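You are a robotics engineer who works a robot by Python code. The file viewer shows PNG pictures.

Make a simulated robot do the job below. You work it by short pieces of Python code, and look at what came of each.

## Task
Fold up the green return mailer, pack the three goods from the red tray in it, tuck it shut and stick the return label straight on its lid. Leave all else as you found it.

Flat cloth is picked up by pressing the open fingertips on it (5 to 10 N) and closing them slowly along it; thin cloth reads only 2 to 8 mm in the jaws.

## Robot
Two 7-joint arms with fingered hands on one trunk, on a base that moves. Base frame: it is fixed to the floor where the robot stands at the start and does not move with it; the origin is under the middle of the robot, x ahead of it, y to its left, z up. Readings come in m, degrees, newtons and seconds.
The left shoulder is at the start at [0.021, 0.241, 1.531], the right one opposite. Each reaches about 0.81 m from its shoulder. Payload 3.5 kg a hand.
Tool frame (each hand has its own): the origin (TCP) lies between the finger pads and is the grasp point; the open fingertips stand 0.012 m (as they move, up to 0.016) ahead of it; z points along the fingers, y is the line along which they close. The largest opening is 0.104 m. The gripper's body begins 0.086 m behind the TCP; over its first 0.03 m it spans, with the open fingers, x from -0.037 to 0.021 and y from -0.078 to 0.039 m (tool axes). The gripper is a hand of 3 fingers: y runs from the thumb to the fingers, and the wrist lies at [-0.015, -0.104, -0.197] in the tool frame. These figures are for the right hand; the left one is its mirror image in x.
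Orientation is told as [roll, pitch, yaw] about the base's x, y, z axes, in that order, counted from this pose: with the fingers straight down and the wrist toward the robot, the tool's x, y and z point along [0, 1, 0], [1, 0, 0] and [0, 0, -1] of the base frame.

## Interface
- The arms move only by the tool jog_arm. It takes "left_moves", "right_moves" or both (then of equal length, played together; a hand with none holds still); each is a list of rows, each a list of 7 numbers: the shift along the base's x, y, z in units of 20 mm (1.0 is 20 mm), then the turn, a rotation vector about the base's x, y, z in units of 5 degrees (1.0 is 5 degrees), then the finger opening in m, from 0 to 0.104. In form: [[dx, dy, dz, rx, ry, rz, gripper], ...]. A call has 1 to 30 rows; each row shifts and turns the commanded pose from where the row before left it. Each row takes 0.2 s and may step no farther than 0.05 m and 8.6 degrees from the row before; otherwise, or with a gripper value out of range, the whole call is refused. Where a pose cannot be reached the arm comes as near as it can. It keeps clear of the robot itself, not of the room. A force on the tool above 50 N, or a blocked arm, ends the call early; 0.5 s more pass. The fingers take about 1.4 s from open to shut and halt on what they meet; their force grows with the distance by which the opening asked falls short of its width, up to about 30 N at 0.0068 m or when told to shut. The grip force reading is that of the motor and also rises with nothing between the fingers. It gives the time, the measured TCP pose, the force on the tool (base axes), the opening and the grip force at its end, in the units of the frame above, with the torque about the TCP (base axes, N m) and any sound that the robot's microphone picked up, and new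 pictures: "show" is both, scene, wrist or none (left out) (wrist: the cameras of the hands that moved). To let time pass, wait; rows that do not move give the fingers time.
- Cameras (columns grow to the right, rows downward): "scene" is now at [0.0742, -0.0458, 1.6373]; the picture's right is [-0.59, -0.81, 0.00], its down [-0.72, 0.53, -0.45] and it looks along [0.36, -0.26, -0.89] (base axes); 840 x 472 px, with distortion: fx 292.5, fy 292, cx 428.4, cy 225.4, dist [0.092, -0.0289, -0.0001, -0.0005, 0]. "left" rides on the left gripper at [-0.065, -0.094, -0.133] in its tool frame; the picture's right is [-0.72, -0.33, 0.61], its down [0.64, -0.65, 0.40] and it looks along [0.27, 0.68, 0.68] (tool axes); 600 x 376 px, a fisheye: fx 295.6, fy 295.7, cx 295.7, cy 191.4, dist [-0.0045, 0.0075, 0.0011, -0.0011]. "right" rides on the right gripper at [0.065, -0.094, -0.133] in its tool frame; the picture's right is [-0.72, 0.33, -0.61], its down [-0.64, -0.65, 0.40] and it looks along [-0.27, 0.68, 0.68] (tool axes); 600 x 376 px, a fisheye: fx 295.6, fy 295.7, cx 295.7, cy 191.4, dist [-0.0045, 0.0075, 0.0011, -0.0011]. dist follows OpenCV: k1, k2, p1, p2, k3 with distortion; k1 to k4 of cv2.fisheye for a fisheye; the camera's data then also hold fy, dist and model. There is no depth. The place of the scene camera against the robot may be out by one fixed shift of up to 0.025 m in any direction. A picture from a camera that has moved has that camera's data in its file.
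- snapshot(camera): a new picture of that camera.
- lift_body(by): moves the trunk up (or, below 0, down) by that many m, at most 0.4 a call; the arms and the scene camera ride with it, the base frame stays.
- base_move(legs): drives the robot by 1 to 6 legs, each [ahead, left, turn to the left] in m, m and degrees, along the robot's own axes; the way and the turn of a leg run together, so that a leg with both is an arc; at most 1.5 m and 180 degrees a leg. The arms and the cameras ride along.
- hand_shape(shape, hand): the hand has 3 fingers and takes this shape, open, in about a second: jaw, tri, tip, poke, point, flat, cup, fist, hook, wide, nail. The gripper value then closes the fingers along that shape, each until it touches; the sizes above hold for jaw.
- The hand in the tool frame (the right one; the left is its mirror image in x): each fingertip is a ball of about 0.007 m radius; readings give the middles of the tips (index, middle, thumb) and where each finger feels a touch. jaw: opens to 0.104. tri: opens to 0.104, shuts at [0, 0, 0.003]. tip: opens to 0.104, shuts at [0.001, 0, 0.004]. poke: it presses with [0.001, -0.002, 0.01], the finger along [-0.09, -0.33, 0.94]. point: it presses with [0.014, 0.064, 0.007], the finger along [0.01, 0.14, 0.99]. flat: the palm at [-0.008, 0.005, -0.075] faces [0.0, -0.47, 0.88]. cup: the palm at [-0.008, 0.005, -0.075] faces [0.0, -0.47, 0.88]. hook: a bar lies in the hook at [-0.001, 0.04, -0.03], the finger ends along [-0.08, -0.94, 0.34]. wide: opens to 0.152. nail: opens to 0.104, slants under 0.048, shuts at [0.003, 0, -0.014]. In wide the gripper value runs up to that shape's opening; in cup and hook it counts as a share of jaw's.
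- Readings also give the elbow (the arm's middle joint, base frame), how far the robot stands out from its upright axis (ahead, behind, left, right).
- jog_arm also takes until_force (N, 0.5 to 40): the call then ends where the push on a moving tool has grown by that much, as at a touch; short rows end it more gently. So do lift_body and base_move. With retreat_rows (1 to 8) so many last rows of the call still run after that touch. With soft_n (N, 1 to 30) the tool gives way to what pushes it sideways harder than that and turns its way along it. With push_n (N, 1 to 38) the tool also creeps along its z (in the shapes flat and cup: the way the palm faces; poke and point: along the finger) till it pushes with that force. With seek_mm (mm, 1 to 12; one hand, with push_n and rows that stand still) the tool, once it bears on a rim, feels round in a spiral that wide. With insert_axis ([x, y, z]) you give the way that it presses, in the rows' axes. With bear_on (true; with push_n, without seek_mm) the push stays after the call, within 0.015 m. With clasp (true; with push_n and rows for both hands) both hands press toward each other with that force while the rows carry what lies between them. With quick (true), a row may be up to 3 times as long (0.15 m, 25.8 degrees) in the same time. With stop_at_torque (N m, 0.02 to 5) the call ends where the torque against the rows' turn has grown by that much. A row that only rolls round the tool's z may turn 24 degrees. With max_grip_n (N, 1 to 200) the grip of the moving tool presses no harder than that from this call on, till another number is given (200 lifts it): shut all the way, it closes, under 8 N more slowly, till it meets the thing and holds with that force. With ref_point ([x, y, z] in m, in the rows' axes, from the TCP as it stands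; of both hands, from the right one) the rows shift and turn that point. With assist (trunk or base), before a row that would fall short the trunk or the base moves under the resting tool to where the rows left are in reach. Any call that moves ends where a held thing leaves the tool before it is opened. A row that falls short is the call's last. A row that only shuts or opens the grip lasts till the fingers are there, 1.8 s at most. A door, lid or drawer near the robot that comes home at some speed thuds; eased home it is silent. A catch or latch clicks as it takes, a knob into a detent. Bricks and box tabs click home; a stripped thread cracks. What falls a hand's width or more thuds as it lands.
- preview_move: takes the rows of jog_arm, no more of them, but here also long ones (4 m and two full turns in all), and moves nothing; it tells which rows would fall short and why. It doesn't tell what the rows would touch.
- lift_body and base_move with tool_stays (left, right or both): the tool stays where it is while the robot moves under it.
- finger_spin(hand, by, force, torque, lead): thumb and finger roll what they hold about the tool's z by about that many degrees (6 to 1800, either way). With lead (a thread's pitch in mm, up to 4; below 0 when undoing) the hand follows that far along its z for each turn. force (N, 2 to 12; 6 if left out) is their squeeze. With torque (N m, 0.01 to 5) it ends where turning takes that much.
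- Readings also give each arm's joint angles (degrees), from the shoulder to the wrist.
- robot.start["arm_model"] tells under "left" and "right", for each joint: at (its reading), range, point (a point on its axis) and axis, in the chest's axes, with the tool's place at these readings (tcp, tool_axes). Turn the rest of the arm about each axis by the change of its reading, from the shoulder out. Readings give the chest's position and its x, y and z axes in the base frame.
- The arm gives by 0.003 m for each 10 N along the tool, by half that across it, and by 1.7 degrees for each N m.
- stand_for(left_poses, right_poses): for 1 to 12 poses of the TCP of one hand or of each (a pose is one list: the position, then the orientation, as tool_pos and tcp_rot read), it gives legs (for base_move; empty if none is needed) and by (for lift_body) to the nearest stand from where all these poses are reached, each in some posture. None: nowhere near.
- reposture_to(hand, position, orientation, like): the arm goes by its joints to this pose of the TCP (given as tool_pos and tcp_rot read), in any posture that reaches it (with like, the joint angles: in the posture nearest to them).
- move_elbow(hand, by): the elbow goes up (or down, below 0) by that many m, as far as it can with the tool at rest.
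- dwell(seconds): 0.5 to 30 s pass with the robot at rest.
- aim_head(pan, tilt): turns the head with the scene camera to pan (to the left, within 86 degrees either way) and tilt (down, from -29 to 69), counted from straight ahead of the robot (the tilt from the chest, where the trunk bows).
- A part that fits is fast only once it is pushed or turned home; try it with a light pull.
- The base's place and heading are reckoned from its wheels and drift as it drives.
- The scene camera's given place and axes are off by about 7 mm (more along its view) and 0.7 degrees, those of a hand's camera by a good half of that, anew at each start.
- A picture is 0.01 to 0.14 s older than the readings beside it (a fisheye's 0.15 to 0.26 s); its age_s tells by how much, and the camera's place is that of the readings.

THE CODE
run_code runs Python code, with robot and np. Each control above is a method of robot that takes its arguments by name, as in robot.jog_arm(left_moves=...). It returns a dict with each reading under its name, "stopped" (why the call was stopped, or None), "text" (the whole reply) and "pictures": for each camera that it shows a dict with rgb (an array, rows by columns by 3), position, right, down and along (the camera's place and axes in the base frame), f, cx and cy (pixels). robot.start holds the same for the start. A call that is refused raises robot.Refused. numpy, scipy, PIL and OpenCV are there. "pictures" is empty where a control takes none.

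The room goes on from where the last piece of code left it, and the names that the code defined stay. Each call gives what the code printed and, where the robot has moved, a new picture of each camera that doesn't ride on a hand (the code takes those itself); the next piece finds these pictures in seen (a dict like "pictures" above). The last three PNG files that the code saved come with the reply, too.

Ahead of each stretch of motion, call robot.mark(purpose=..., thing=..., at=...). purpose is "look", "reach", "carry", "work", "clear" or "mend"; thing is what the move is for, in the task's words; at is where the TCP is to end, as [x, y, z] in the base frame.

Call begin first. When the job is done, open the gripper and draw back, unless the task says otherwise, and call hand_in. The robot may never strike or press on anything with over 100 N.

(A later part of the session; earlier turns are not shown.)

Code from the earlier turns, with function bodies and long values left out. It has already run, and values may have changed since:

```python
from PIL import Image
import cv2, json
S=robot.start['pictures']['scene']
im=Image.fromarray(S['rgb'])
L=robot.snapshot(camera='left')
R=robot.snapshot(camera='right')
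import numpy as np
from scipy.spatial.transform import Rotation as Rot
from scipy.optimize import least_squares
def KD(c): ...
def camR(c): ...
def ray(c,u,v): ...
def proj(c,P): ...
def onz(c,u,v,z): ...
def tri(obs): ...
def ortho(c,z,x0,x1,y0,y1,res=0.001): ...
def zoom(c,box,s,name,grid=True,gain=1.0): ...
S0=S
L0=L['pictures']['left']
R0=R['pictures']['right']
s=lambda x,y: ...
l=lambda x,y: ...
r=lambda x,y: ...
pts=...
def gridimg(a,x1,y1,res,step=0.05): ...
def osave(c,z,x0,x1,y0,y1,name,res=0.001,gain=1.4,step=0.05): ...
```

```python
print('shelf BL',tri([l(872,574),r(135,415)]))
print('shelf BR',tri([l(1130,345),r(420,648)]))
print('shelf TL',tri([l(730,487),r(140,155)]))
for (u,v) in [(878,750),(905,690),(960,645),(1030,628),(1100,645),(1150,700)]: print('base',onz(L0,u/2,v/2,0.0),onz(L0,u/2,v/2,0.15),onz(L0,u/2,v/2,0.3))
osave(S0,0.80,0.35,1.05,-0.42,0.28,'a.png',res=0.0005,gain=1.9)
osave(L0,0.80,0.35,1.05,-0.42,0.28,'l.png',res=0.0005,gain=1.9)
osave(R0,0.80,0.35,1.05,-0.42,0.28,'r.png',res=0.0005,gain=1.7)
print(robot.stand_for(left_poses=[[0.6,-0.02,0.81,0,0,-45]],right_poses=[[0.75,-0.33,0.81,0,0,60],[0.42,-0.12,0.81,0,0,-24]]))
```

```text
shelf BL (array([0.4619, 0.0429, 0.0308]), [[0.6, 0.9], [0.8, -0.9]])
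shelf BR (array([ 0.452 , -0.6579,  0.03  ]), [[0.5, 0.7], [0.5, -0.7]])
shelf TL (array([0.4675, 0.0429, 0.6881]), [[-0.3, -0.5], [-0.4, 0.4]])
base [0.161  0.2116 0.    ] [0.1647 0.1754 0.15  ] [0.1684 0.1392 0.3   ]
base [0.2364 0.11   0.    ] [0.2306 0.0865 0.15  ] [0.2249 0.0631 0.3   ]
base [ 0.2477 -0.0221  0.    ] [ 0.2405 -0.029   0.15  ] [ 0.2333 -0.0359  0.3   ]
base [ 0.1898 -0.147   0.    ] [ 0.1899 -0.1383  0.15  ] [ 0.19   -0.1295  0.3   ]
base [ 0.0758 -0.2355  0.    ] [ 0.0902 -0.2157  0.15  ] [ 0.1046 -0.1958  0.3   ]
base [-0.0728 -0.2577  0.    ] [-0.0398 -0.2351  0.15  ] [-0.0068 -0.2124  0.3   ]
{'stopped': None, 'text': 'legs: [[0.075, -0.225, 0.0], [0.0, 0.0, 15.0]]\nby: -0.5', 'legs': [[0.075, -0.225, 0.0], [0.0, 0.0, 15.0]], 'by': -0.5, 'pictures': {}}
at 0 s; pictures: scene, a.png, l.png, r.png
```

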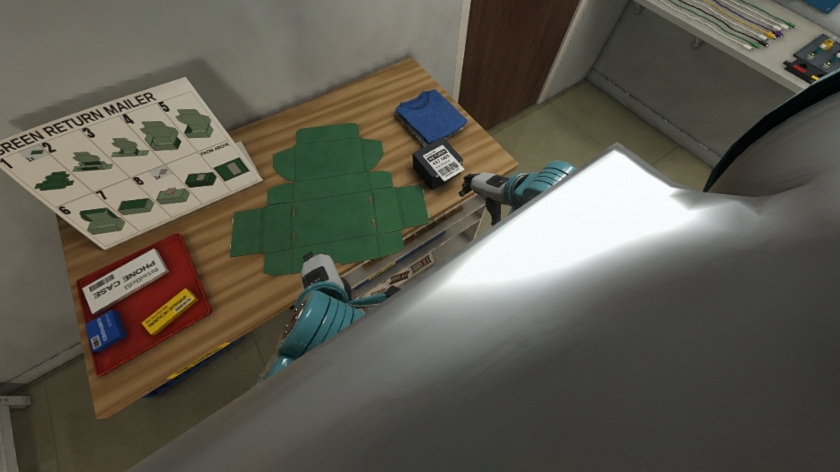

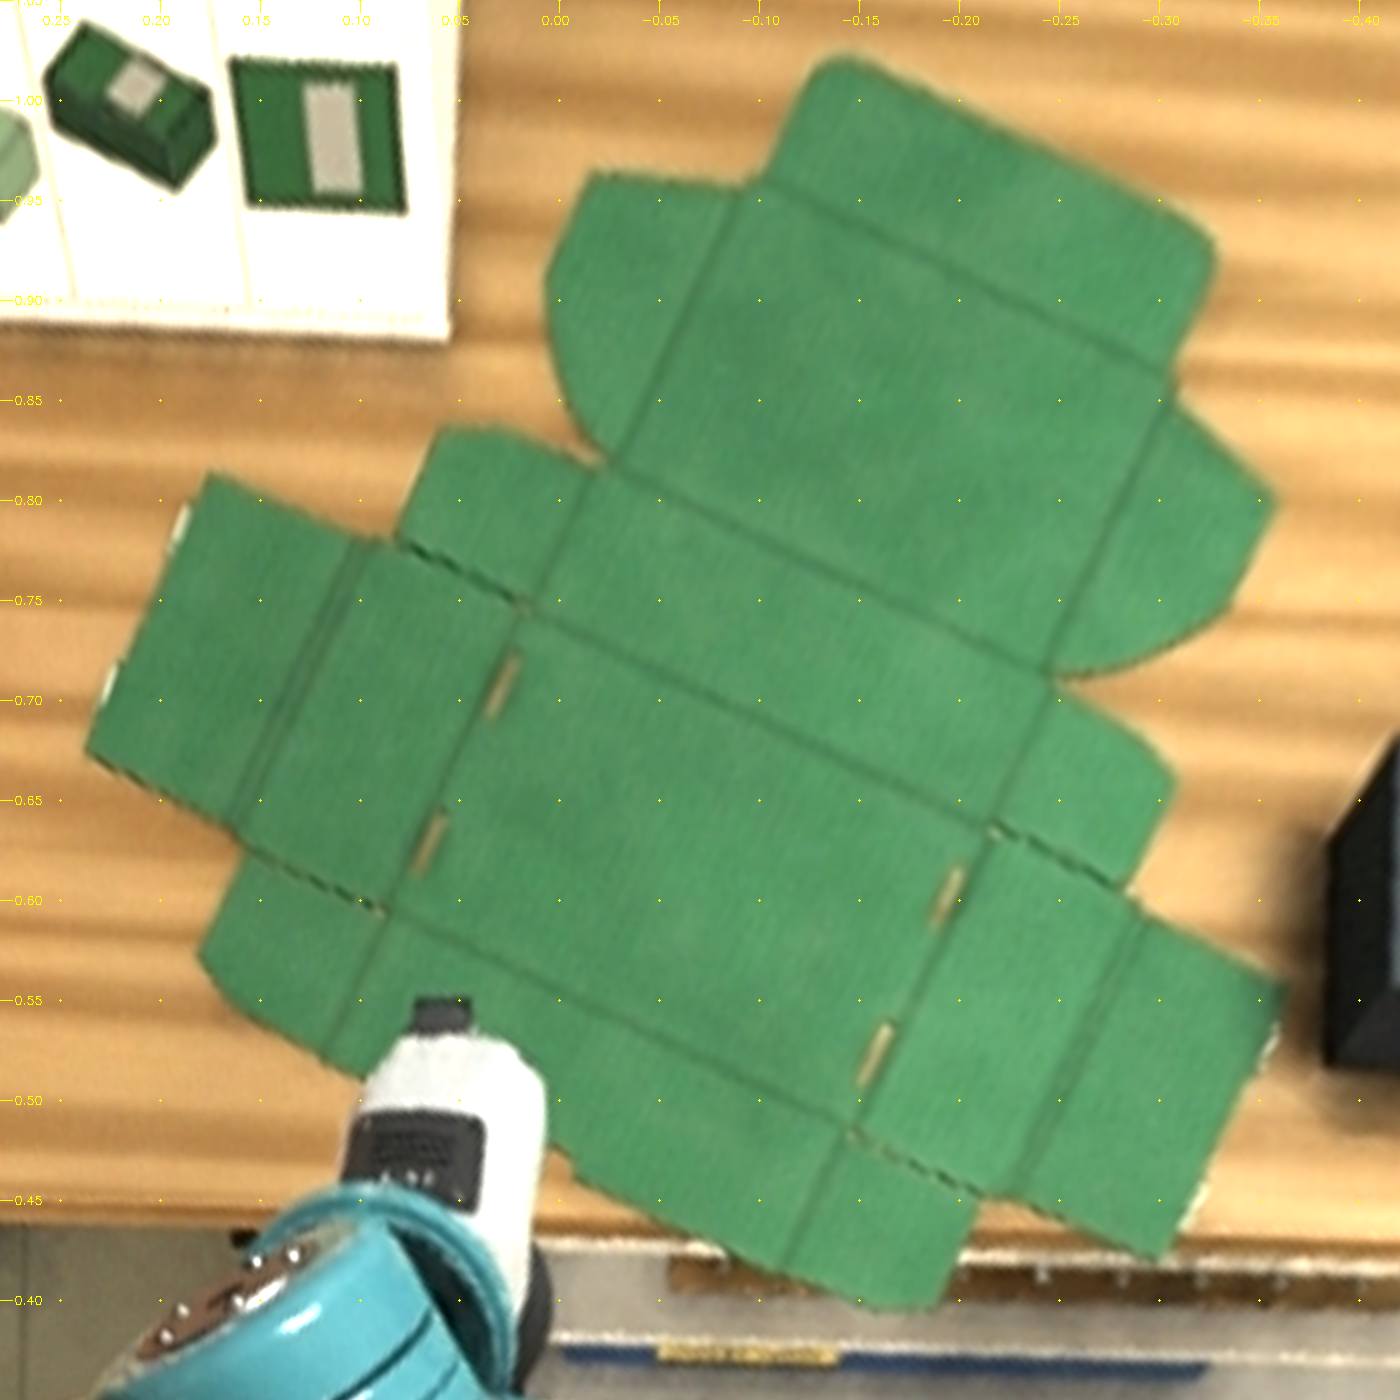

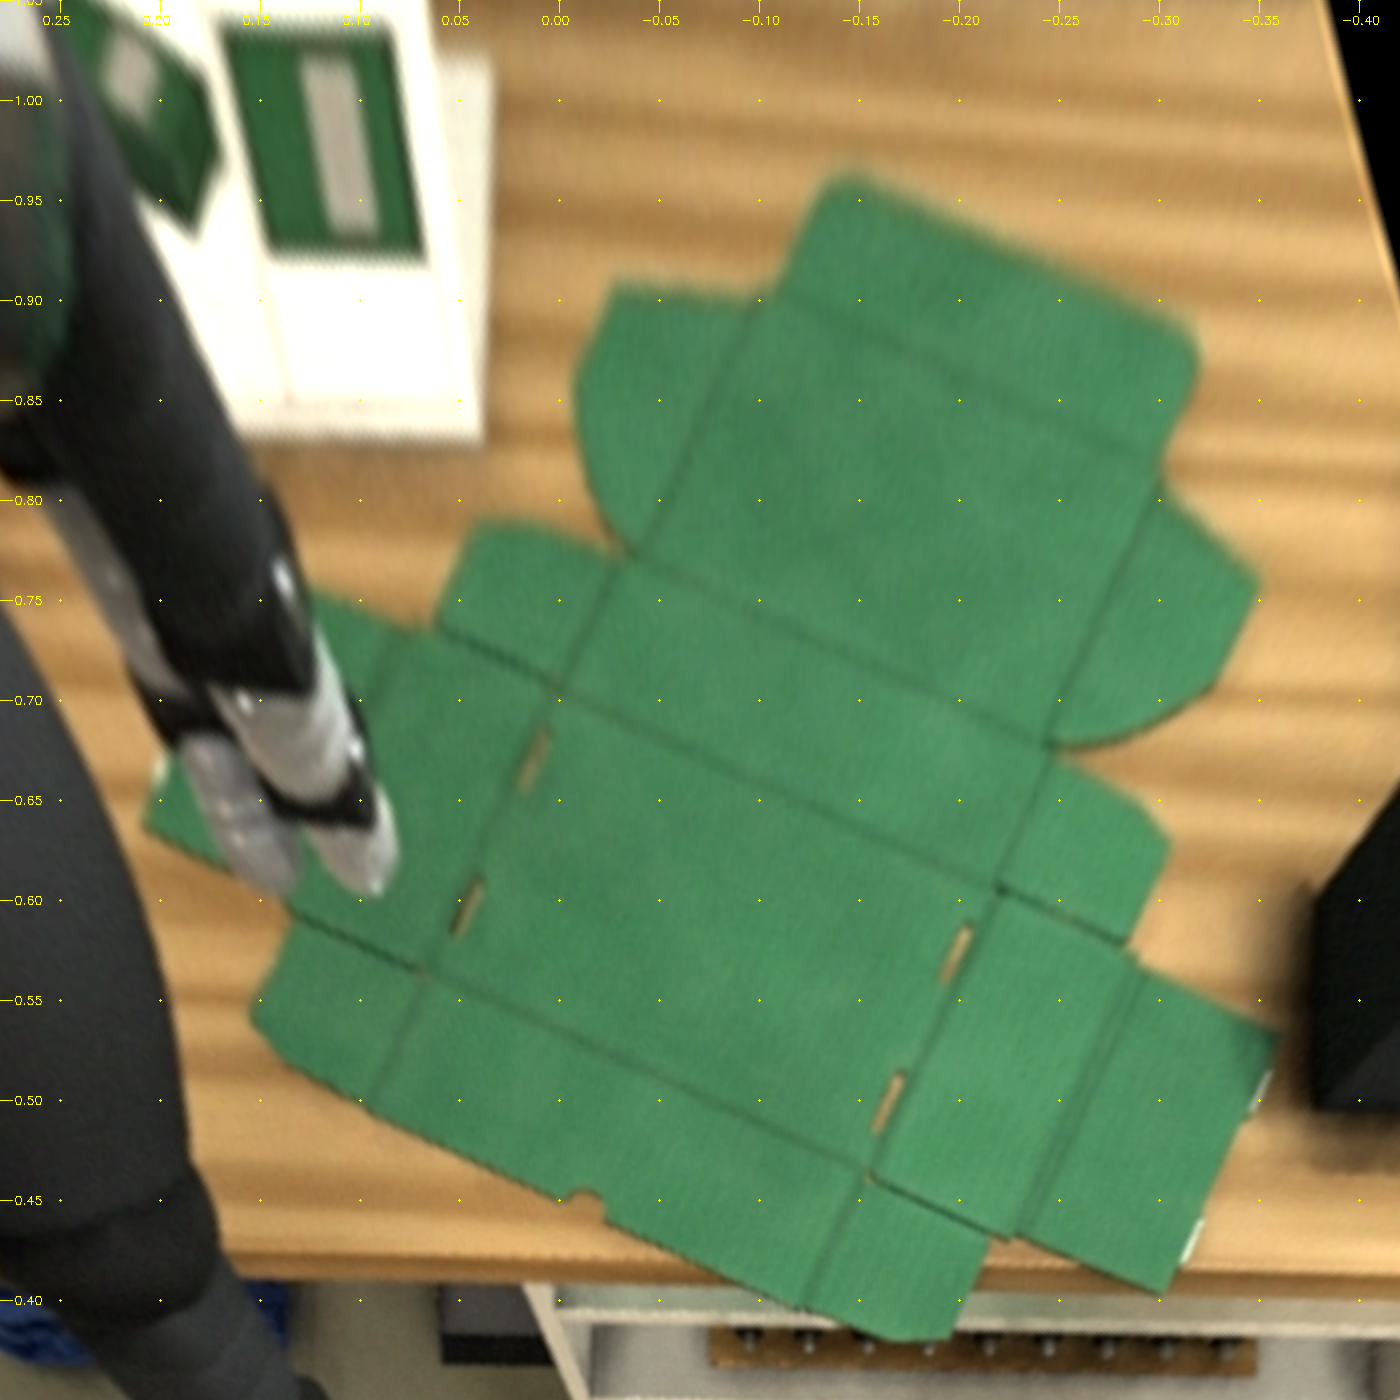

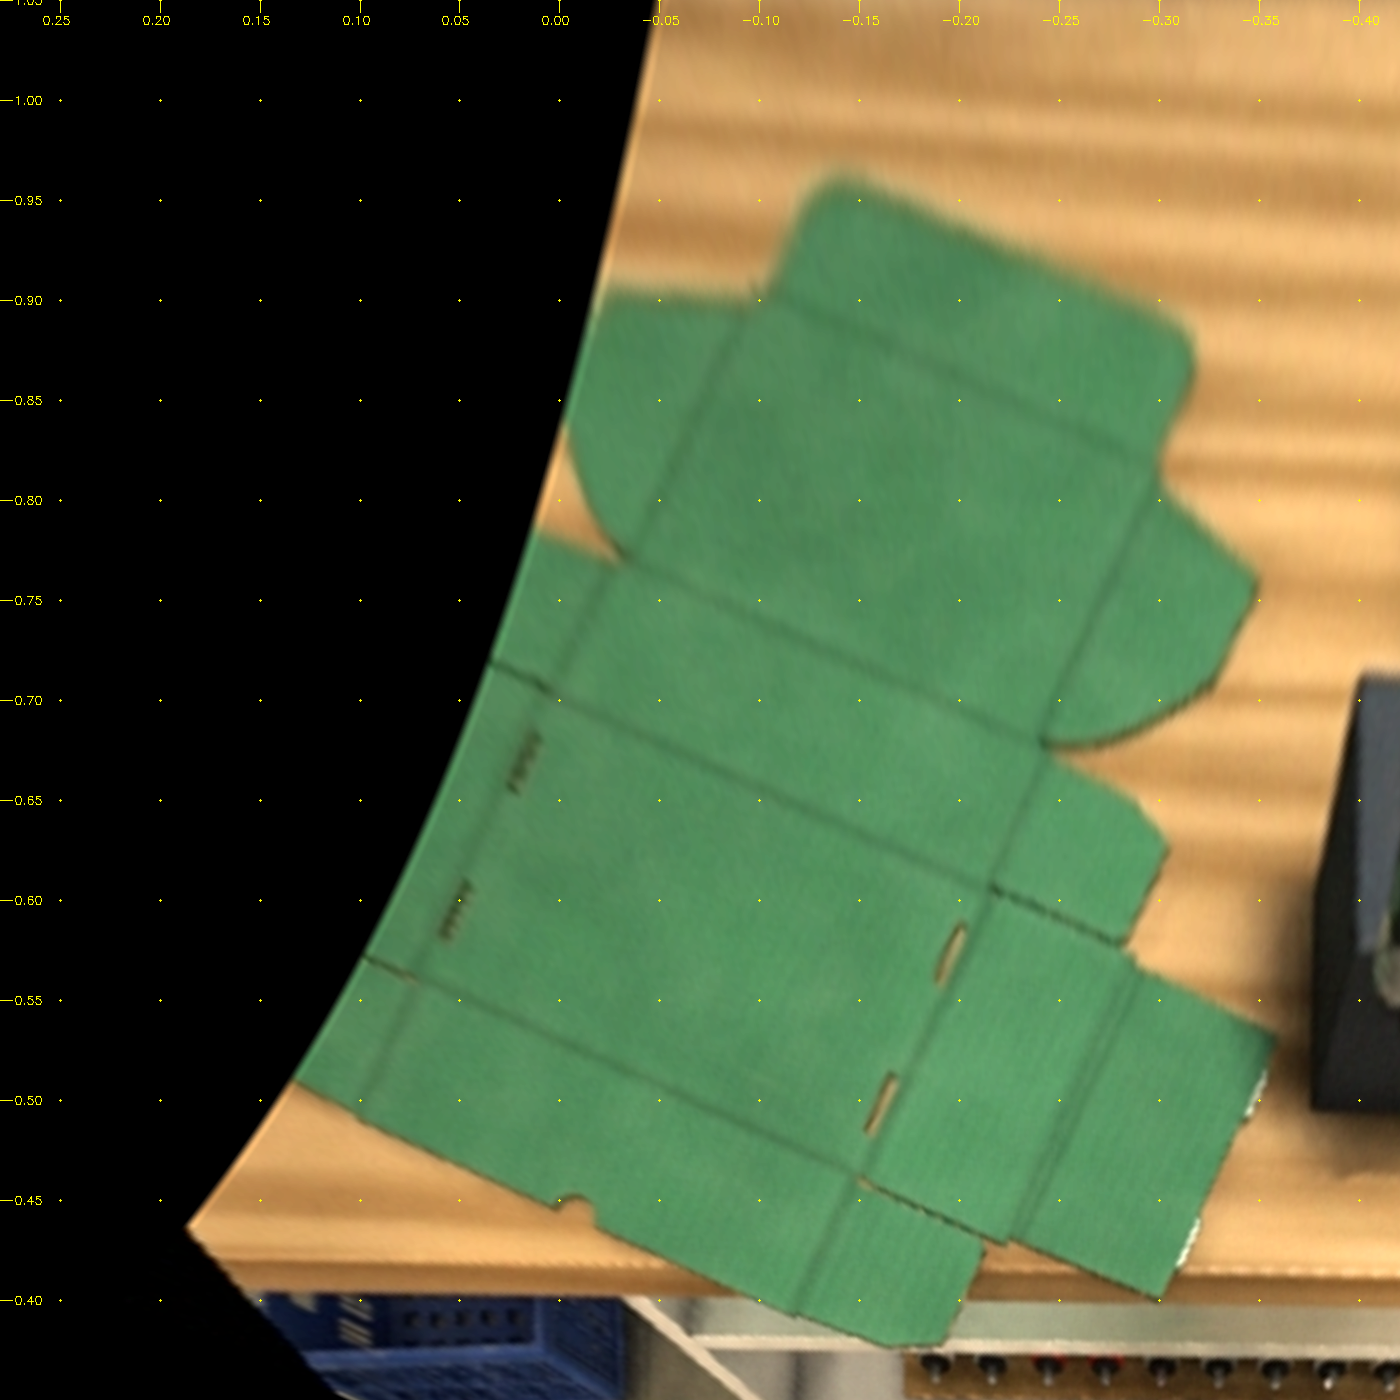

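```python
pk={'S':dict(FR=(853,1135),BR=(993,831),BL=(524,607),FL=(382,912),sfR=(876,1054),sbR=(947,895),sfL=(430,845),sbL=(503,685),ifR=(1160,1262),ibR=(1287,988),ifL=(84,748),ibL=(211,470),ftR=(1280,504),ftL=(592,171),lhR=(1052,681),lhL=(610,466),ebR=(1179,778),ebL=(438,430),efL=(197,957),efR=(935,1308)),
'L':dict(FR=(871,1178),BR=(999,888),BL=(553,683),FL=(423,974),sfR=(889,1102),sbR=(957,953),sfL=(467,906),sbL=(534,762),ifR=(1168,1293),ibR=(1279,1035),ifL=(142,827),ftR=(1262,581),ftL=(613,277),lhR=(1052,750),lhL=(628,556),ebR=(1173,842),ebL=(474,521),efL=(249,1020),efR=(950,1338)),
'R':dict(FR=(864,1183),BR=(992,888),BL=(546,686),FL=(412,979),sfR=(881,1104),sbR=(951,953),sfL=(456,910),sbL=(525,763),ifR=(1163,1297),ibR=(1278,1039),ftR=(1261,580),lhR=(1043,746),lhL=(620,558),ebR=(1169,847),efR=(944,1346))}
cams={'S':S0,'L':L0,'R':R0}
obs0=[(k,n,proj(cams[k],[1.05-r_*0.0005,0.28-c_*0.0005,0.80])[0]) for k in pk for n,(c_,r_) in pk[k].items()]
def adj(c,p):
    # p: shift (cam axes), rotvec (cam axes)
    d=dict(c); M=camR(c); d['position']=np.array(c['position'])+M.T@p[:3]
    M2=Rot.from_rotvec(p[3:6]).as_matrix().T@M
    d['right'],d['down'],d['along']=M2; return d
def bpt(n,g):
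    a,b,sx,sy,ix,iy,fx,fy,lx,ly,ex,ey=g
    sg=1 if n[-1]=='L' else -1
    t={'F':(-a,b),'B':(a,b),'sf':(-sx,sy),'sb':(sx,sy),'if':(-ix,iy),'ib':(ix,iy),'ft':(fx,fy),'lh':(lx,ly),'eb':(ex,ey),'ef':(-ex,ey)}[n[:-1]]
    return np.array([t[0],sg*t[1]])
def res0(p,zfix=None):
    cs={k:adj(cams[k],p[6*i:6*i+6]) for i,k in enumerate('SLR')}
    x,y,z,th=p[18:22]; R2=np.array([[np.cos(th),-np.sin(th)],[np.sin(th),np.cos(th)]])
    o=[]
    for k,n,uv in obs0:
        q=R2@bpt(n,p[22:])+[x,y]; o+=list((proj(cs[k],[q[0],q[1],z])[0]-uv)/0.5)
    o+=list(p[0:3]/0.015)+list(p[3:6]/np.radians(0.6))
    for i in (6,12): o+=list(p[i:i+3]/0.003)+list(p[i+3:i+6]/np.radians(0.35))
    if zfix: o.append((z-zfix)/0.0005)
    return np.array(o)
p0=np.r_[np.zeros(18),0.59,-0.07,0.8,-0.42,0.08,0.125,0.04,0.12,0.07,0.27,0.27,0.19,0.15,0.12,0.13,0.19]
so=least_squares(res0,p0,x_scale=0.01); p=so.x; sd=np.sqrt(np.diag(np.linalg.inv(so.jac.T@so.jac)))
print(so.cost,len(so.fun)); 
for i,k in enumerate('SLR'): print(k,p[6*i:6*i+3],np.degrees(p[6*i+3:6*i+6]),sd[6*i:6*i+3])
print(p[18:21],np.degrees(p[21]),sd[18:22]); print(p[22:],sd[22:])
pBA=p.copy()
```

```text
23.78702287807879 126
S [0.0034 0.0061 0.0333] [-0.2056  0.5599 -0.9222] [0.0047 0.0052 0.0085]
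L [-0.0025  0.0023 -0.0019] [ 0.1623  0.1603 -0.0886] [0.0026 0.0025 0.0022]
R [0.002  0.0006 0.0022] [-0.1586  0.2248  0.0056] [0.0025 0.0026 0.0024]
[ 0.5878 -0.0756  0.7971] -24.423177474611876 [0.0076 0.0034 0.0072 0.0042]
[0.0806 0.124  0.0414 0.1172 0.0716 0.2849 0.2793 0.1815 0.1561 0.1173
 0.1384 0.1947] [0.0015 0.0022 0.0008 0.0021 0.0014 0.0051 0.0052 0.0033 0.0029 0.0022
 0.0025 0.0035]
at 0 s; pictures: none, as the robot has not moved
```

```python
AM=robot.start['arm_model']
R0m=np.array([[0,1,0],[1,0,0],[0,0,-1.]]).T
def Rrpy(r,p,y): return Rot.from_euler('xyz',[r,p,y],degrees=True).as_matrix()@R0m
def rpy(R): return Rot.from_matrix(R@R0m.T).as_euler('xyz',degrees=True)
def rv(axis,deg): 
    a=np.array(axis,float); return Rot.from_rotvec(a/np.linalg.norm(a)*np.radians(deg)).as_matrix()
def rod(a,t):
    K=np.array([[0,-a[2],a[1]],[a[2],0,-a[0]],[-a[1],a[0],0]]); return np.eye(3)+np.sin(t)*K+(1-np.cos(t))*K@K
def fk(h,q):
    m=AM[h]; R=np.eye(3); t=np.zeros(3); pts=[]; axs=[]
    for i in range(7):
        a=np.array(m['axis'][i]); a=a/np.linalg.norm(a); p=np.array(m['point'][i])
        pts.append(R@p+t); axs.append(R@a)
        Ri=rod(a,np.radians(q[i]-m['at'][i])); t=t+R@(p-Ri@p); R=R@Ri
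    return R@np.array(m['tcp'])+t, R@np.array(m['tool_axes']).T, np.array(pts), np.array(axs)
def ik(h,p,R,chest,Rc,q0=None,w=0.002):
    pc=Rc.T@(np.array(p)-chest); Rt=Rc.T@R; rg=np.array(AM[h]['range'])
    q0=np.array([10,35,-20,80,0,-30,20.]) if q0 is None else np.array(q0,float)
    def f(q):
        P,Rr,_,_=fk(h,q)
        return np.r_[(P-pc)*100,Rot.from_matrix(Rr@Rt.T).as_rotvec()*20,w*(q-q0)]
    s_=least_squares(f,np.clip(q0,rg[:,0]+3,rg[:,1]-3),bounds=(rg[:,0]+2,rg[:,1]-2),max_nfev=60)
    P,Rr,pts,_=fk(h,s_.x)
    return s_.x,np.linalg.norm(s_.fun[:3])/100,np.degrees(np.linalg.norm(s_.fun[3:6])/20),pts@Rc.T+chest
BX=dict(c=np.array([0.5878,-0.0756,0.797]),yaw=-24.4)
def B(x,y,z=0): return BX['c']+rv([0,0,1],BX['yaw'])@np.array([x,y,z])
def BR_(r,p,y): return Rrpy(r,p,y+BX['yaw'])
def Binv(P): return rv([0,0,1],-BX['yaw'])@(np.array(P)-BX['c'])
tests=[('hold','left',B(0.01,0.04,0.01),BR_(0,0,-45)),('hold2','left',B(-0.01,0.04,0.01),BR_(0,-15,-45)),
('front','right',B(-0.13,-0.10,0.0),BR_(0,-25,25)),('flap','right',B(0.25,-0.16,0.01),BR_(0,-25,75)),
('flapup','right',B(0.03,-0.16,0.165),rv(B(0,1,0)-B(0,0,0),-80)@BR_(0,-25,75)),
('ear','right',B(0.12,-0.17,0.01),BR_(0,-25,90)),('side','right',B(-0.04,-0.26,0.01),BR_(0,-25,90)),('side2','right',B(0,-0.12,0.04),BR_(0,0,90))]
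for st in [(0.12,-0.03,0,1.23),(0.16,-0.05,0,1.23),(0.16,-0.05,0,1.17),(0.16,0.0,-10,1.2)]:
    ch=np.array([st[0],st[1],st[3]]); Rc=rv([0,0,1],st[2]); print(st)
    for n,h,P,R in tests:
        q,e,er,pts=ik(h,P,R,ch,Rc); print('  ',n,np.round(q),round(e,3),round(er,1),'elbow',np.round(pts[3],2),'wrist',np.round(pts[5],2))
```

```text
(0.12, -0.03, 0, 1.23)
   hold [ 39.   1. -37.  62.  47. -66. -42.] 0.0 0.0 elbow [0.35 0.2  1.01] wrist [0.59 0.06 1.  ]
   hold2 [ 29.   9. -34.  73.  60. -56. -51.] 0.0 0.0 elbow [0.31 0.24 0.98] wrist [0.56 0.11 0.97]
   front [-34.  -4. -26. 118. -52. -33.  40.] 0.0 0.0 elbow [-0.01 -0.24  0.97] wrist [ 0.25 -0.13  0.93]
   flap [  55.   20.  -19.   11.   99.  -56. -103.] 0.018 5.0 elbow [ 0.39 -0.37  1.09] wrist [ 0.62 -0.45  0.95]
   flapup [-18.  34. -11. 117. -27.  14. -19.] 0.0 0.0 elbow [ 0.09 -0.43  0.98] wrist [ 0.35 -0.34  0.95]
   ear [ 29.  19.   6.  53.  76. -80. -90.] 0.0 0.0 elbow [ 0.3  -0.37  1.  ] wrist [ 0.57 -0.45  0.94]
   side [-14.  46.  -4.  98. 108. -55. -85.] 0.0 0.0 elbow [ 0.12 -0.49  1.02] wrist [ 0.38 -0.46  0.94]
   side2 [ 24.  34. -34. 100.  61. -69. -33.] 0.0 0.0 elbow [ 0.27 -0.43  1.  ] wrist [ 0.51 -0.29  1.03]
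(0.16, -0.05, 0, 1.23)
   hold [ 33.   9. -42.  78.  48. -67. -34.] 0.0 0.0 elbow [0.36 0.22 0.99] wrist [0.59 0.06 1.  ]
   hold2 [ 24.  17. -39.  86.  61. -53. -44.] 0.0 0.0 elbow [0.32 0.26 0.97] wrist [0.56 0.11 0.97]
   front [-32.   7. -41. 119. -65. -46.  60.] 0.0 0.0 elbow [ 0.04 -0.31  0.96] wrist [ 0.25 -0.13  0.93]
   flap [ 46.  15.  16.  25.  65. -67. -97.] 0.0 0.0 elbow [ 0.41 -0.38  1.05] wrist [ 0.65 -0.47  0.94]
   flapup [-26.  31. -11. 123. -29.  14. -22.] 0.0 0.0 elbow [ 0.09 -0.44  0.98] wrist [ 0.35 -0.34  0.95]
   ear [ 18.  23.  -2.  70.  83. -73. -82.] 0.0 0.0 elbow [ 0.29 -0.41  0.97] wrist [ 0.57 -0.45  0.94]
   side [-24.  50.  -6. 106. 110. -46. -86.] 0.0 0.0 elbow [ 0.13 -0.52  1.04] wrist [ 0.38 -0.46  0.94]
   side2 [ 22.  38. -39. 109.  58. -66. -24.] 0.0 0.0 elbow [ 0.29 -0.46  1.01] wrist [ 0.51 -0.29  1.03]
(0.16, -0.05, 0, 1.17)
   hold [ 37.  11. -41.  87.  49. -74. -27.] 0.0 0.0 elbow [0.38 0.23 0.94] wrist [0.59 0.06 1.  ]
   hold2 [ 28.  21. -40.  96.  60. -59. -33.] 0.0 0.0 elbow [0.34 0.28 0.93] wrist [0.56 0.11 0.97]
   front [-35.   4. -42. 130. -59. -50.  45.] 0.0 0.0 elbow [ 0.03 -0.29  0.91] wrist [ 0.25 -0.13  0.93]
   flap [ 39.  19.   5.  49.  71. -70. -78.] 0.0 0.0 elbow [ 0.38 -0.39  0.97] wrist [ 0.65 -0.47  0.94]
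   flapup [-24.  40. -11. 134. -31.   2. -12.] 0.0 0.0 elbow [ 0.11 -0.48  0.94] wrist [ 0.35 -0.34  0.95]
   ear [ 18.  28.  -4.  82.  86. -73. -70.] 0.0 0.0 elbow [ 0.29 -0.43  0.93] wrist [ 0.57 -0.45  0.94]
   side [  3.  83. -49. 117. -19.  22.  65.] 0.0 0.0 elbow [ 0.2  -0.59  1.11] wrist [ 0.38 -0.46  0.94]
   side2 [ 26.  39. -36. 116.  61. -74. -18.] 0.0 0.0 elbow [ 0.31 -0.47  0.96] wrist [ 0.51 -0.29  1.03]
(0.16, 0.0, -10, 1.2)
   hold [ 32.  16. -42.  90.  45. -68. -19.] 0.0 0.0 elbow [0.41 0.27 0.96] wrist [0.59 0.06 1.  ]
   hold2 [ 25.  27. -44.  98.  53. -48. -22.] 0.0 0.0 elbow [0.38 0.33 0.96] wrist [0.56 0.11 0.97]
   front [-35.   4. -31. 127. -40. -36.  28.] 0.0 0.0 elbow [-0.02 -0.22  0.94] wrist [ 0.25 -0.13  0.93]
   flap [  59.   14.  -22.   11.   96.  -60. -101.] 0.017 4.8 elbow [ 0.39 -0.35  1.07] wrist [ 0.62 -0.45  0.95]
   flapup [-11.  43. -19. 120. -25.  14. -13.] 0.0 0.0 elbow [ 0.09 -0.43  0.97] wrist [ 0.35 -0.34  0.95]
   ear [ 34.  16.  -2.  54.  77. -84. -88.] 0.0 0.0 elbow [ 0.31 -0.36  0.98] wrist [ 0.57 -0.45  0.94]
   side [ -6.  36.   2.  99.  96. -76. -79.] 0.0 0.0 elbow [ 0.11 -0.41  0.95] wrist [ 0.38 -0.46  0.94]
   side2 [ 29.  30. -36. 102.  64. -76. -36.] 0.0 0.0 elbow [ 0.26 -0.4   0.98] wrist [ 0.51 -0.29  1.03]
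at 0 s; pictures: none, as the robot has not moved
```

```python
CAL={'scene':pBA[0:6].copy(),'left':pBA[6:12].copy(),'right':pBA[12:18].copy()}
S0a,L0a,R0a=adj(S0,CAL['scene']),adj(L0,CAL['left']),adj(R0,CAL['right'])
zoom(S0,(400,130,480,200),12,'a.png',gain=1.5)
zoom(L0,(440,0,560,70),10,'l.png',gain=1.5)
zoom(R0,(255,110,385,240),8,'r.png',gain=1.5)
```

```text
at 0 s; pictures: a.png, l.png, r.png
```

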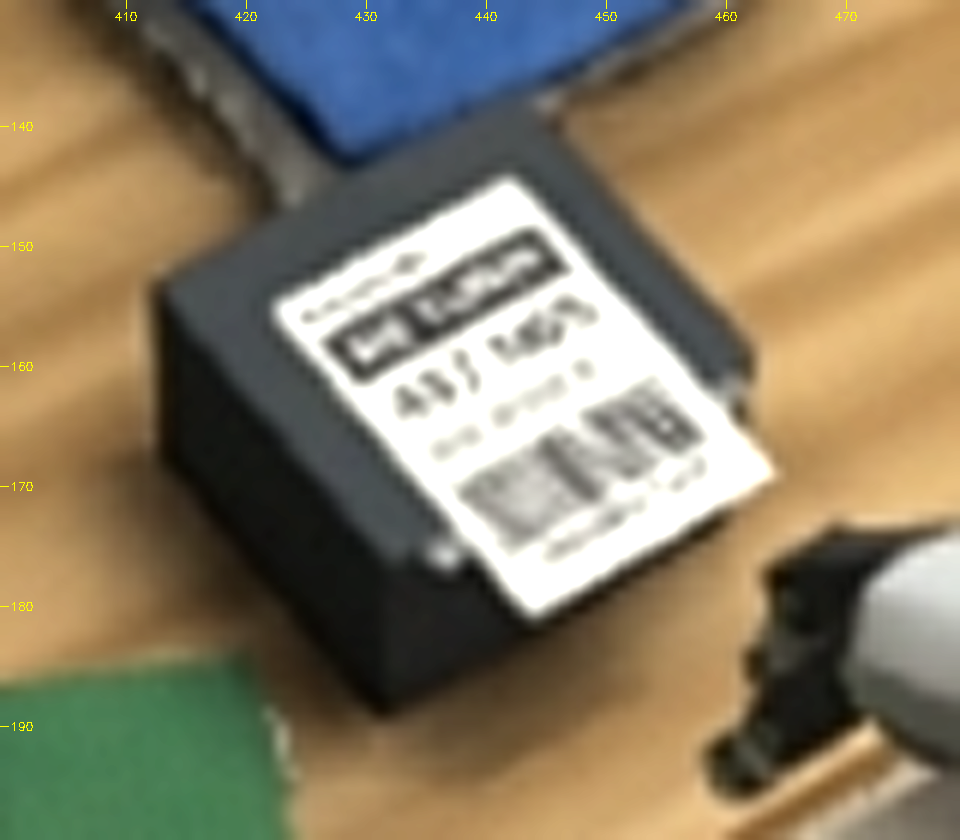

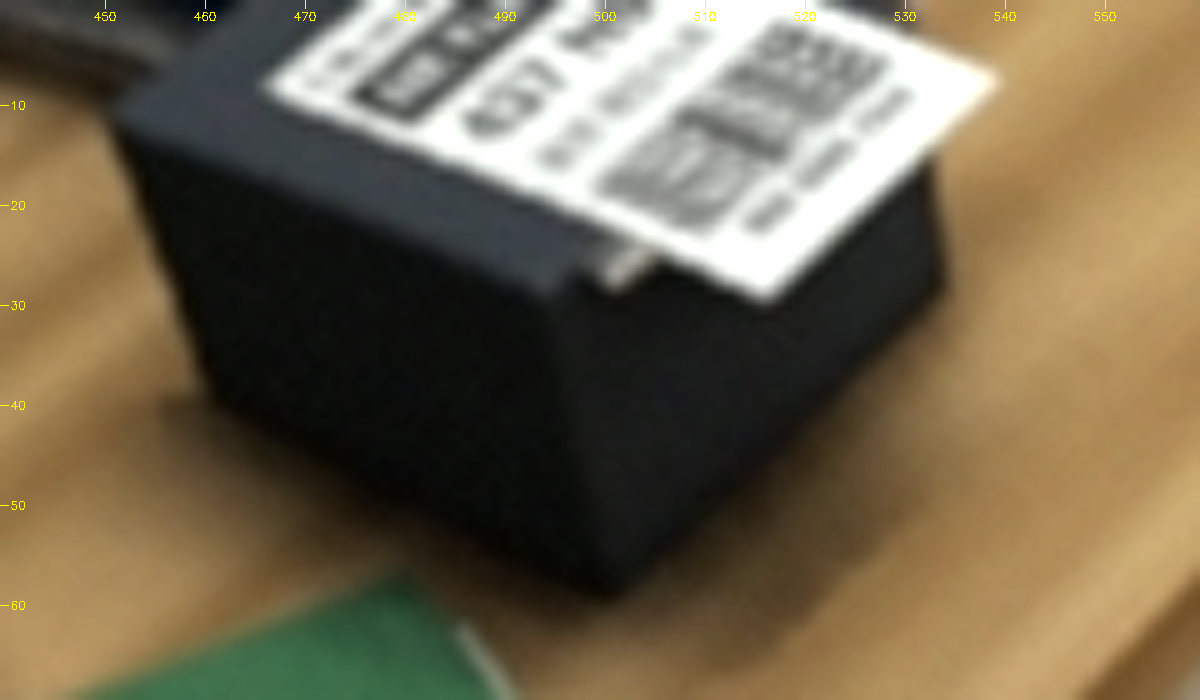

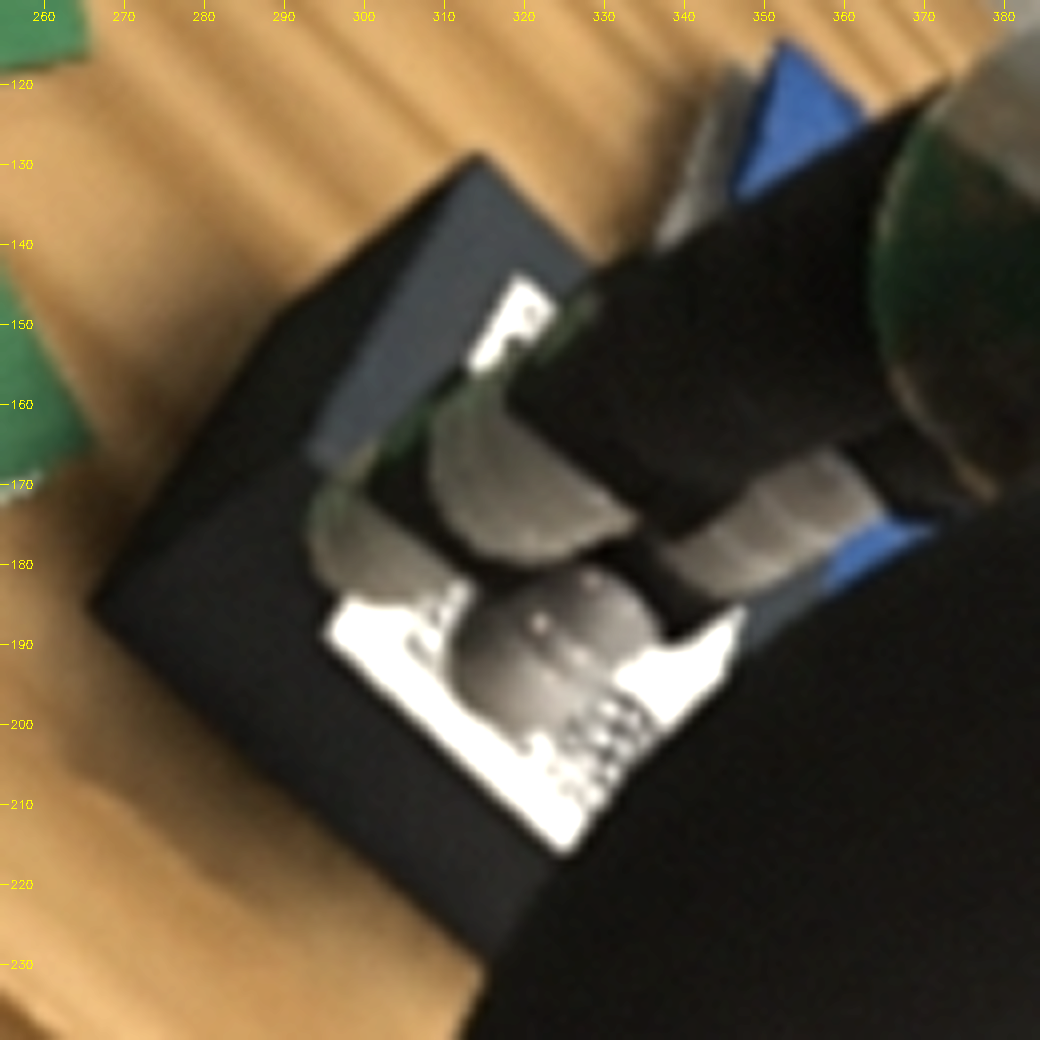

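```python
for n,o in {'labFL':[(S0a,444.0,181.3),(L0a,516,30.2),(R0a,325,216.5)],'labFLb':[(S0a,444.0,181.3),(L0a,516,30.2),(R0a,294.5,188.7)],'labBL':[(S0a,422,155),(L0a,465.3,8.3),(R0a,319.5,143.8)],'labFR':[(S0a,464.6,169.2),(L0a,540,7.6)],
 'topBL':[(S0a,412.2,153.5),(L0a,450.3,11.5),(R0a,314.3,128.2)],'topFL':[(S0a,432.2,176.3),(L0a,493.7,28.8),(R0a,292.8,166)],'botFL':[(S0a,431.5,189.4),(L0a,500.3,60),(R0a,265.5,185.3)]}.items(): print(n,tri(o))
for n,(u,v) in {'table FL':(97,419),'table FR':(518.5,165),'table BR':(411,57.5),'boardFL':(104,249.5),'boardFR':(263,180),'trayFR':(211,313),'trayBR':(179,232),'trayFL':(98,376)}.items(): print(n,onz(S0a,u,v,0.797))
```

```text
labFL (array([ 0.4896, -0.445 ,  0.8337]), [[5.2, -5.6], [4.5, -2.6], [-18.7, -9.9]])
labFLb (array([ 0.4636, -0.4003,  0.8694]), [[-0.4, 0.1], [0.1, -0.8], [-0.4, 0.8]])
labBL (array([ 0.5823, -0.4034,  0.8705]), [[-0.2, 0.1], [-0.1, -0.3], [-0.1, 0.3]])
labFR (array([ 0.4643, -0.4826,  0.8661]), [[-0.1, -0.0], [0.1, 0.0]])
topBL (array([ 0.6047, -0.3818,  0.8703]), [[-0.0, 0.1], [-0.4, -0.6], [-0.4, 0.4]])
topFL (array([ 0.5   , -0.3832,  0.8669]), [[-0.3, 0.1], [0.0, -0.3], [0.1, 0.4]])
botFL (array([ 0.4989, -0.3814,  0.7971]), [[-0.4, 0.2], [-0.0, -0.7], [-0.2, 0.7]])
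table FL [0.43   0.5622 0.797 ]
table FR [ 0.4074 -0.6831  0.797 ]
table BR [ 1.0718 -0.6928  0.797 ]
boardFL [0.8485 0.4697 0.797 ]
boardFR [0.8356 0.041  0.797 ]
trayFR [0.5141 0.3018 0.797 ]
trayBR [0.7921 0.2987 0.797 ]
trayFL [0.5198 0.5438 0.797 ]
at 0 s; pictures: none, as the robot has not moved
```

```python
from scipy.interpolate import PchipInterpolator
from scipy.spatial.transform import Slerp
ST={'r':robot.start}
def upd(r,show=True):
    ST['r']=r
    if show:
        print('stopped:',r['stopped'],'| t',r.get('clock'))
        for h in ('left','right'):
            print(h,'pos',r[h+'_tool_pos'],'box',np.round(Binv(r[h+'_tool_pos']),4),'rot',r[h+'_tcp_rot'],'F',r[h+'_contact_force'],'T',r[h+'_torque'],'w',r[h+'_gripper_width'],'gf',r[h+'_gripper_force'],'q',r[h+'_joint angles'])
        known=set(robot.start.keys())
        for ln in r['text'].split('\n'):
            k=ln.split(':')[0]
            if k not in known and ln.strip(): print('  >',ln)
    return r
def cur(h): r=ST['r']; return np.array(r[h+'_tool_pos'],float),Rrpy(*r[h+'_tcp_rot'])
GR={'left':0.104,'right':0.104}
def curve(h,wps,start=None):
    p0,Ra=cur(h) if start is None else start[:2]
    Ps=[p0];Rs=[Ra];gs=[GR[h] if start is None else start[2]]
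    for w in wps:
        Ps.append(Ps[-1] if w[0] is None else np.array(w[0],float)); Rs.append(Rs[-1] if len(w)<2 or w[1] is None else w[1]); gs.append(gs[-1] if len(w)<3 or w[2] is None else w[2])
    return np.array(Ps),Rs,np.array(gs)
def plan(left=None,right=None,v=0.03,w=6.0,smooth=True,hold=0,ease=True,starts={}):
    C={h:curve(h,wp,starts.get(h)) for h,wp in (('left',left),('right',right)) if wp is not None}
    n=len(next(iter(C.values()))[0]); d=np.full(n-1,0.3)
    vv=np.broadcast_to(v,(n-1,))
    for P,Rs,g in C.values():
        assert len(P)==n
        d=np.maximum(d,np.linalg.norm(np.diff(P,axis=0),axis=1)/vv)
        d=np.maximum(d,[np.degrees(Rot.from_matrix(Rs[i+1]@Rs[i].T).magnitude())/w for i in range(n-1)])
    T=np.r_[0,np.cumsum(d)]; N=int(np.ceil(T[-1]))
    while True:
        wt=np.ones(N+(1 if ease and N>2 else 0))
        if ease and N>2: wt[0]=wt[-1]=0.5
        ts=np.r_[0,np.cumsum(wt)]/wt.sum()*T[-1]; ts[-1]=T[-1]; out={}; ok=True
        for h,(P,Rs,g) in C.items():
            Pi=PchipInterpolator(T,P)(ts) if smooth else np.stack([np.interp(ts,T,P[:,k]) for k in range(3)],1)
            Ri=Slerp(T,Rot.from_matrix(np.array(Rs)))(ts); gi=np.interp(ts,T,g)
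            dp=np.diff(Pi,axis=0); dr=np.degrees((Ri[1:]*Ri[:-1].inv()).as_rotvec())
            if np.linalg.norm(dp,axis=1).max()>0.049 or np.linalg.norm(dr,axis=1).max()>8.5: ok=False
            rows=np.c_[dp/0.02,dr/5,gi[1:]].tolist()+[[0]*6+[float(gi[-1])]]*hold
            out[h+'_moves']=rows
        if ok: return out
        N+=1
def pv(pl):
    n=len(next(iter(pl.values())))
    if n>30:
        k=int(np.ceil(n/30)); q={}
        for key,rows in pl.items():
            o=[]
            for i in range(0,n,k):
                c=np.array(rows[i:i+k]); Rr=Rot.identity()
                for x in c: Rr=Rot.from_rotvec(np.radians(x[3:6]*5))*Rr
                o.append(list(c[:,:3].sum(0))+list(np.degrees(Rr.as_rotvec())/5)+[c[-1,6]])
            q[key]=o
        pl=q
    r=robot.preview_move(**pl); print(n,'rows:',r['text']); return r
def go(pl,show=True,pics=None,**kw):
    n=len(next(iter(pl.values())))
    for i in range(0,n,30):
        a={k:v[i:i+30] for k,v in pl.items()}
        if pics and i+30>=n: a['show']=pics
        r=robot.jog_arm(**a,**kw)
        for k,v in pl.items(): GR[k[:-6]]=v[min(i+30,n)-1][6]
        if r['stopped']: break
    return upd(r,show)
def snap(cam):
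    c=robot.snapshot(camera=cam)['pictures'][cam]; return adj(c,CAL[cam])
def sv(c,name,s=2,gain=1.3):
    a=cv2.resize(c['rgb'],None,fx=s,fy=s,interpolation=cv2.INTER_CUBIC); Image.fromarray(np.clip(a*float(gain),0,255).astype(np.uint8)).save(name)
drive=np.array([0.10,-0.03,0])
pL=B(0.015,0.04,0); pL[2]=1.07; pR=B(-0.155,-0.10,0); pR[2]=1.05
print(pL,pR)
pl=plan(left=[(pL-drive,BR_(0,-5,-45),0.0)],right=[(pR-drive,BR_(0,-20,40),0.04)],v=0.035,w=7)
pv(pl)
```

```text
[ 0.618  -0.0454  1.07  ] [ 0.4053 -0.1026  1.05  ]
11 rows: every row is in reach
left fingertips at the last pose, as now bent (base frame): [[0.533, -0.071, 1.072], [0.549, -0.066, 1.071], [0.498, 0.04, 1.063]]
right fingertips at the last pose, as now bent (base frame): [[0.358, -0.051, 1.067], [0.364, -0.067, 1.066], [0.253, -0.086, 1.028]]
at 0 s; pictures: scene
```

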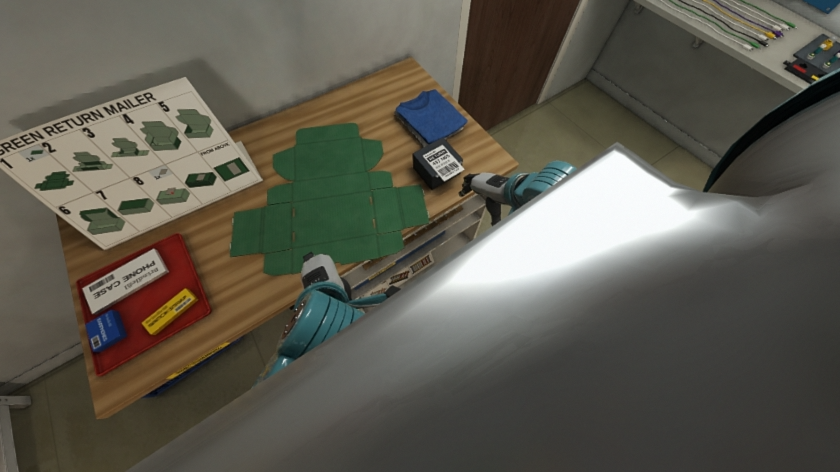

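```python
robot.mark(purpose='reach',thing='green return mailer',at=[0.618,-0.045,0.91])
r=upd(robot.base_move(legs=[[0.10,-0.03,0]])); print(r['robot x, y, heading'],r['stands out'])
r=upd(robot.hand_shape(shape='nail',hand='right'),False)
pR=B(-0.165,-0.105,0); pR[2]=1.04
pl=plan(left=[(pL,BR_(0,-5,-45),0.02)],right=[(pR,BR_(0,-20,45),0.04)],v=0.035,w=7)
r=go(pl)
r=upd(robot.lift_body(by=-0.16))
for k in ['left_fingertips','right_fingertips','chest position','chest axes','stands out','trunk travel left (down, up)','left_elbow','right_elbow']: print(k,r[k])
```

```text
stopped: None | t 1.8
left pos [0.3853, -0.0425, 1.065] box [-0.1981 -0.0535  0.268 ] rot [0.1, 0.0, 0.1] F [-0.5, -0.4, 0.0] T [-0.01, -0.01, 0.01] w 0.1034 gf 0.0 q [4.7, 7.2, -63.4, 106.8, -25.7, -85.4, 62.7]
right pos [0.3822, -0.3853, 1.0107] box [-0.0593 -0.367   0.2137] rot [0.1, 0.0, 0.2] F [0.8, -0.6, 0.4] T [-0.01, 0.0, -0.03] w 0.1034 gf 0.1 q [-31.3, 31.5, 1.8, 110.0, 19.9, -40.4, 13.7]
[0.1009, -0.0276, -0.0] [0.359, 0.24, 0.319, 0.466]
stopped: None | t 5.7
left pos [0.617, -0.0449, 1.0709] box [0.0139 0.04   0.2739] rot [-0.1, -4.9, -69.3] F [0.7, 0.0, -0.8] T [-0.05, -0.02, -0.03] w 0.0202 gf 0.1 q [51.2, 6.0, -66.8, 45.7, 82.1, -42.4, -50.0]
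right pos [0.3949, -0.1031, 1.04] box [-0.1643 -0.1047  0.243 ] rot [-0.4, -19.8, 20.8] F [0.0, -0.1, -0.6] T [-0.03, -0.02, 0.04] w 0.0399 gf 0.0 q [-29.4, 5.1, -23.1, 111.5, -13.5, -25.8, 7.1]
  > left joints allow a turn about the tool's z of: [10.0, -10.0]
  > right joints allow a turn about the tool's z of: [10.0, -300.0]
stopped: None | t 8.3
left pos [0.6192, -0.0443, 0.911] box [0.0157 0.0415 0.114 ] rot [-0.1, -4.9, -69.2] F [0.4, -0.6, 0.3] T [0.03, 0.0, -0.01] w 0.0198 gf 0.1 q [43.2, 2.1, -43.8, 50.4, 60.3, -52.3, -51.2]
right pos [0.3933, -0.1036, 0.881] box [-0.1656 -0.1058  0.084 ] rot [-0.3, -19.8, 20.7] F [0.1, -0.2, -0.3] T [-0.03, -0.01, -0.01] w 0.0406 gf 0.1 q [-30.4, 3.8, -21.8, 112.6, -11.8, -24.4, 3.4]
left_fingertips [[-0.0059, 0.017, 0.0037], [0.0112, 0.0169, 0.0029], [-0.0001, -0.0181, 0.0026]]
right_fingertips [[0.0008, 0.0272, -0.0135], [-0.0093, -0.0035, -0.0472], [0.0014, -0.0269, -0.0157]]
chest position [0.1137, -0.0311, 1.3718]
chest axes [[0.9995, 0.0021, -0.0328], [-0.0021, 1.0, 0.0001], [0.0328, 0.0, 0.9995]]
stands out [0.554, 0.24, 0.308, 0.31]
trunk travel left (down, up) [-0.465, 0.289]
left_elbow [0.3484, 0.2006, 1.1568]
right_elbow [-0.0021, -0.2837, 1.1035]
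at 8 s; pictures: scene
```

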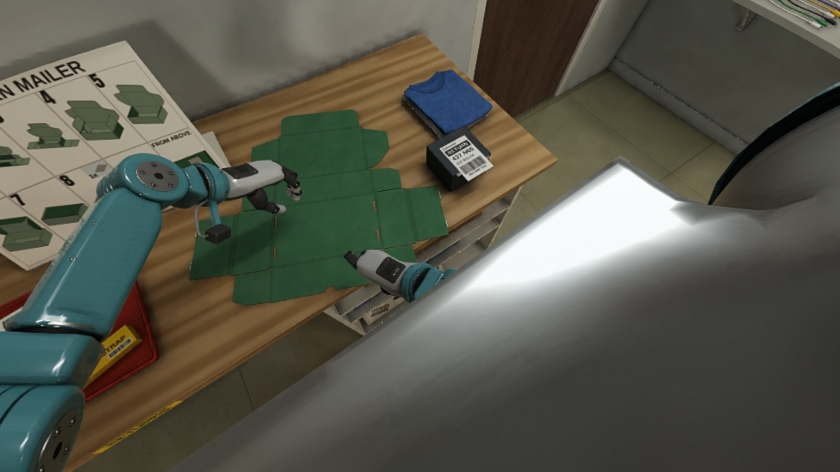

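```python
Sa=adj(seen['scene'],CAL['scene'])
r=upd(robot.lift_body(by=-0.13,tool_stays='both'))
for k in ['chest position','chest axes','stands out','left_elbow','right_elbow']: print(k,r[k])
robot.mark(purpose='look',thing='green return mailer',at=r['right_tool_pos'])
r=upd(robot.aim_head(pan=-4,tilt=50),False)
S1r=robot.snapshot(camera='scene')['pictures']['scene']; L1r=robot.snapshot(camera='left')['pictures']['left']; R1r=robot.snapshot(camera='right')['pictures']['right']
sv(S1r,'a.png'); sv(L1r,'l.png'); sv(R1r,'r.png'); r1=r
```

```text
stopped: None | t 10.0
left pos [0.6193, -0.0439, 0.9114] box [0.0156 0.0419 0.1144] rot [0.1, -4.7, -69.2] F [0.7, 0.0, -0.6] T [-0.05, -0.02, -0.03] w 0.0198 gf 0.2 q [44.8, 7.6, -43.2, 71.3, 55.1, -63.2, -35.9]
right pos [0.393, -0.1036, 0.8809] box [-0.1658 -0.106   0.0839] rot [-0.4, -19.8, 20.8] F [0.5, 0.1, 0.2] T [0.02, -0.01, -0.02] w 0.0406 gf 0.0 q [-33.1, 4.2, -24.1, 130.0, -12.3, -37.6, 1.0]
  > right hand out of reach, approached as far as the arm can: row 1
chest position [0.1243, -0.0305, 1.2969]
chest axes [[0.9978, 0.0021, -0.066], [-0.0021, 1.0, 0.0], [0.066, 0.0001, 0.9978]]
stands out [0.554, 0.24, 0.335, 0.316]
left_elbow [0.3593, 0.2302, 1.081]
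right_elbow [-0.016, -0.2829, 1.0385]
at 11 s; pictures: scene, a.png, l.png, r.png
```

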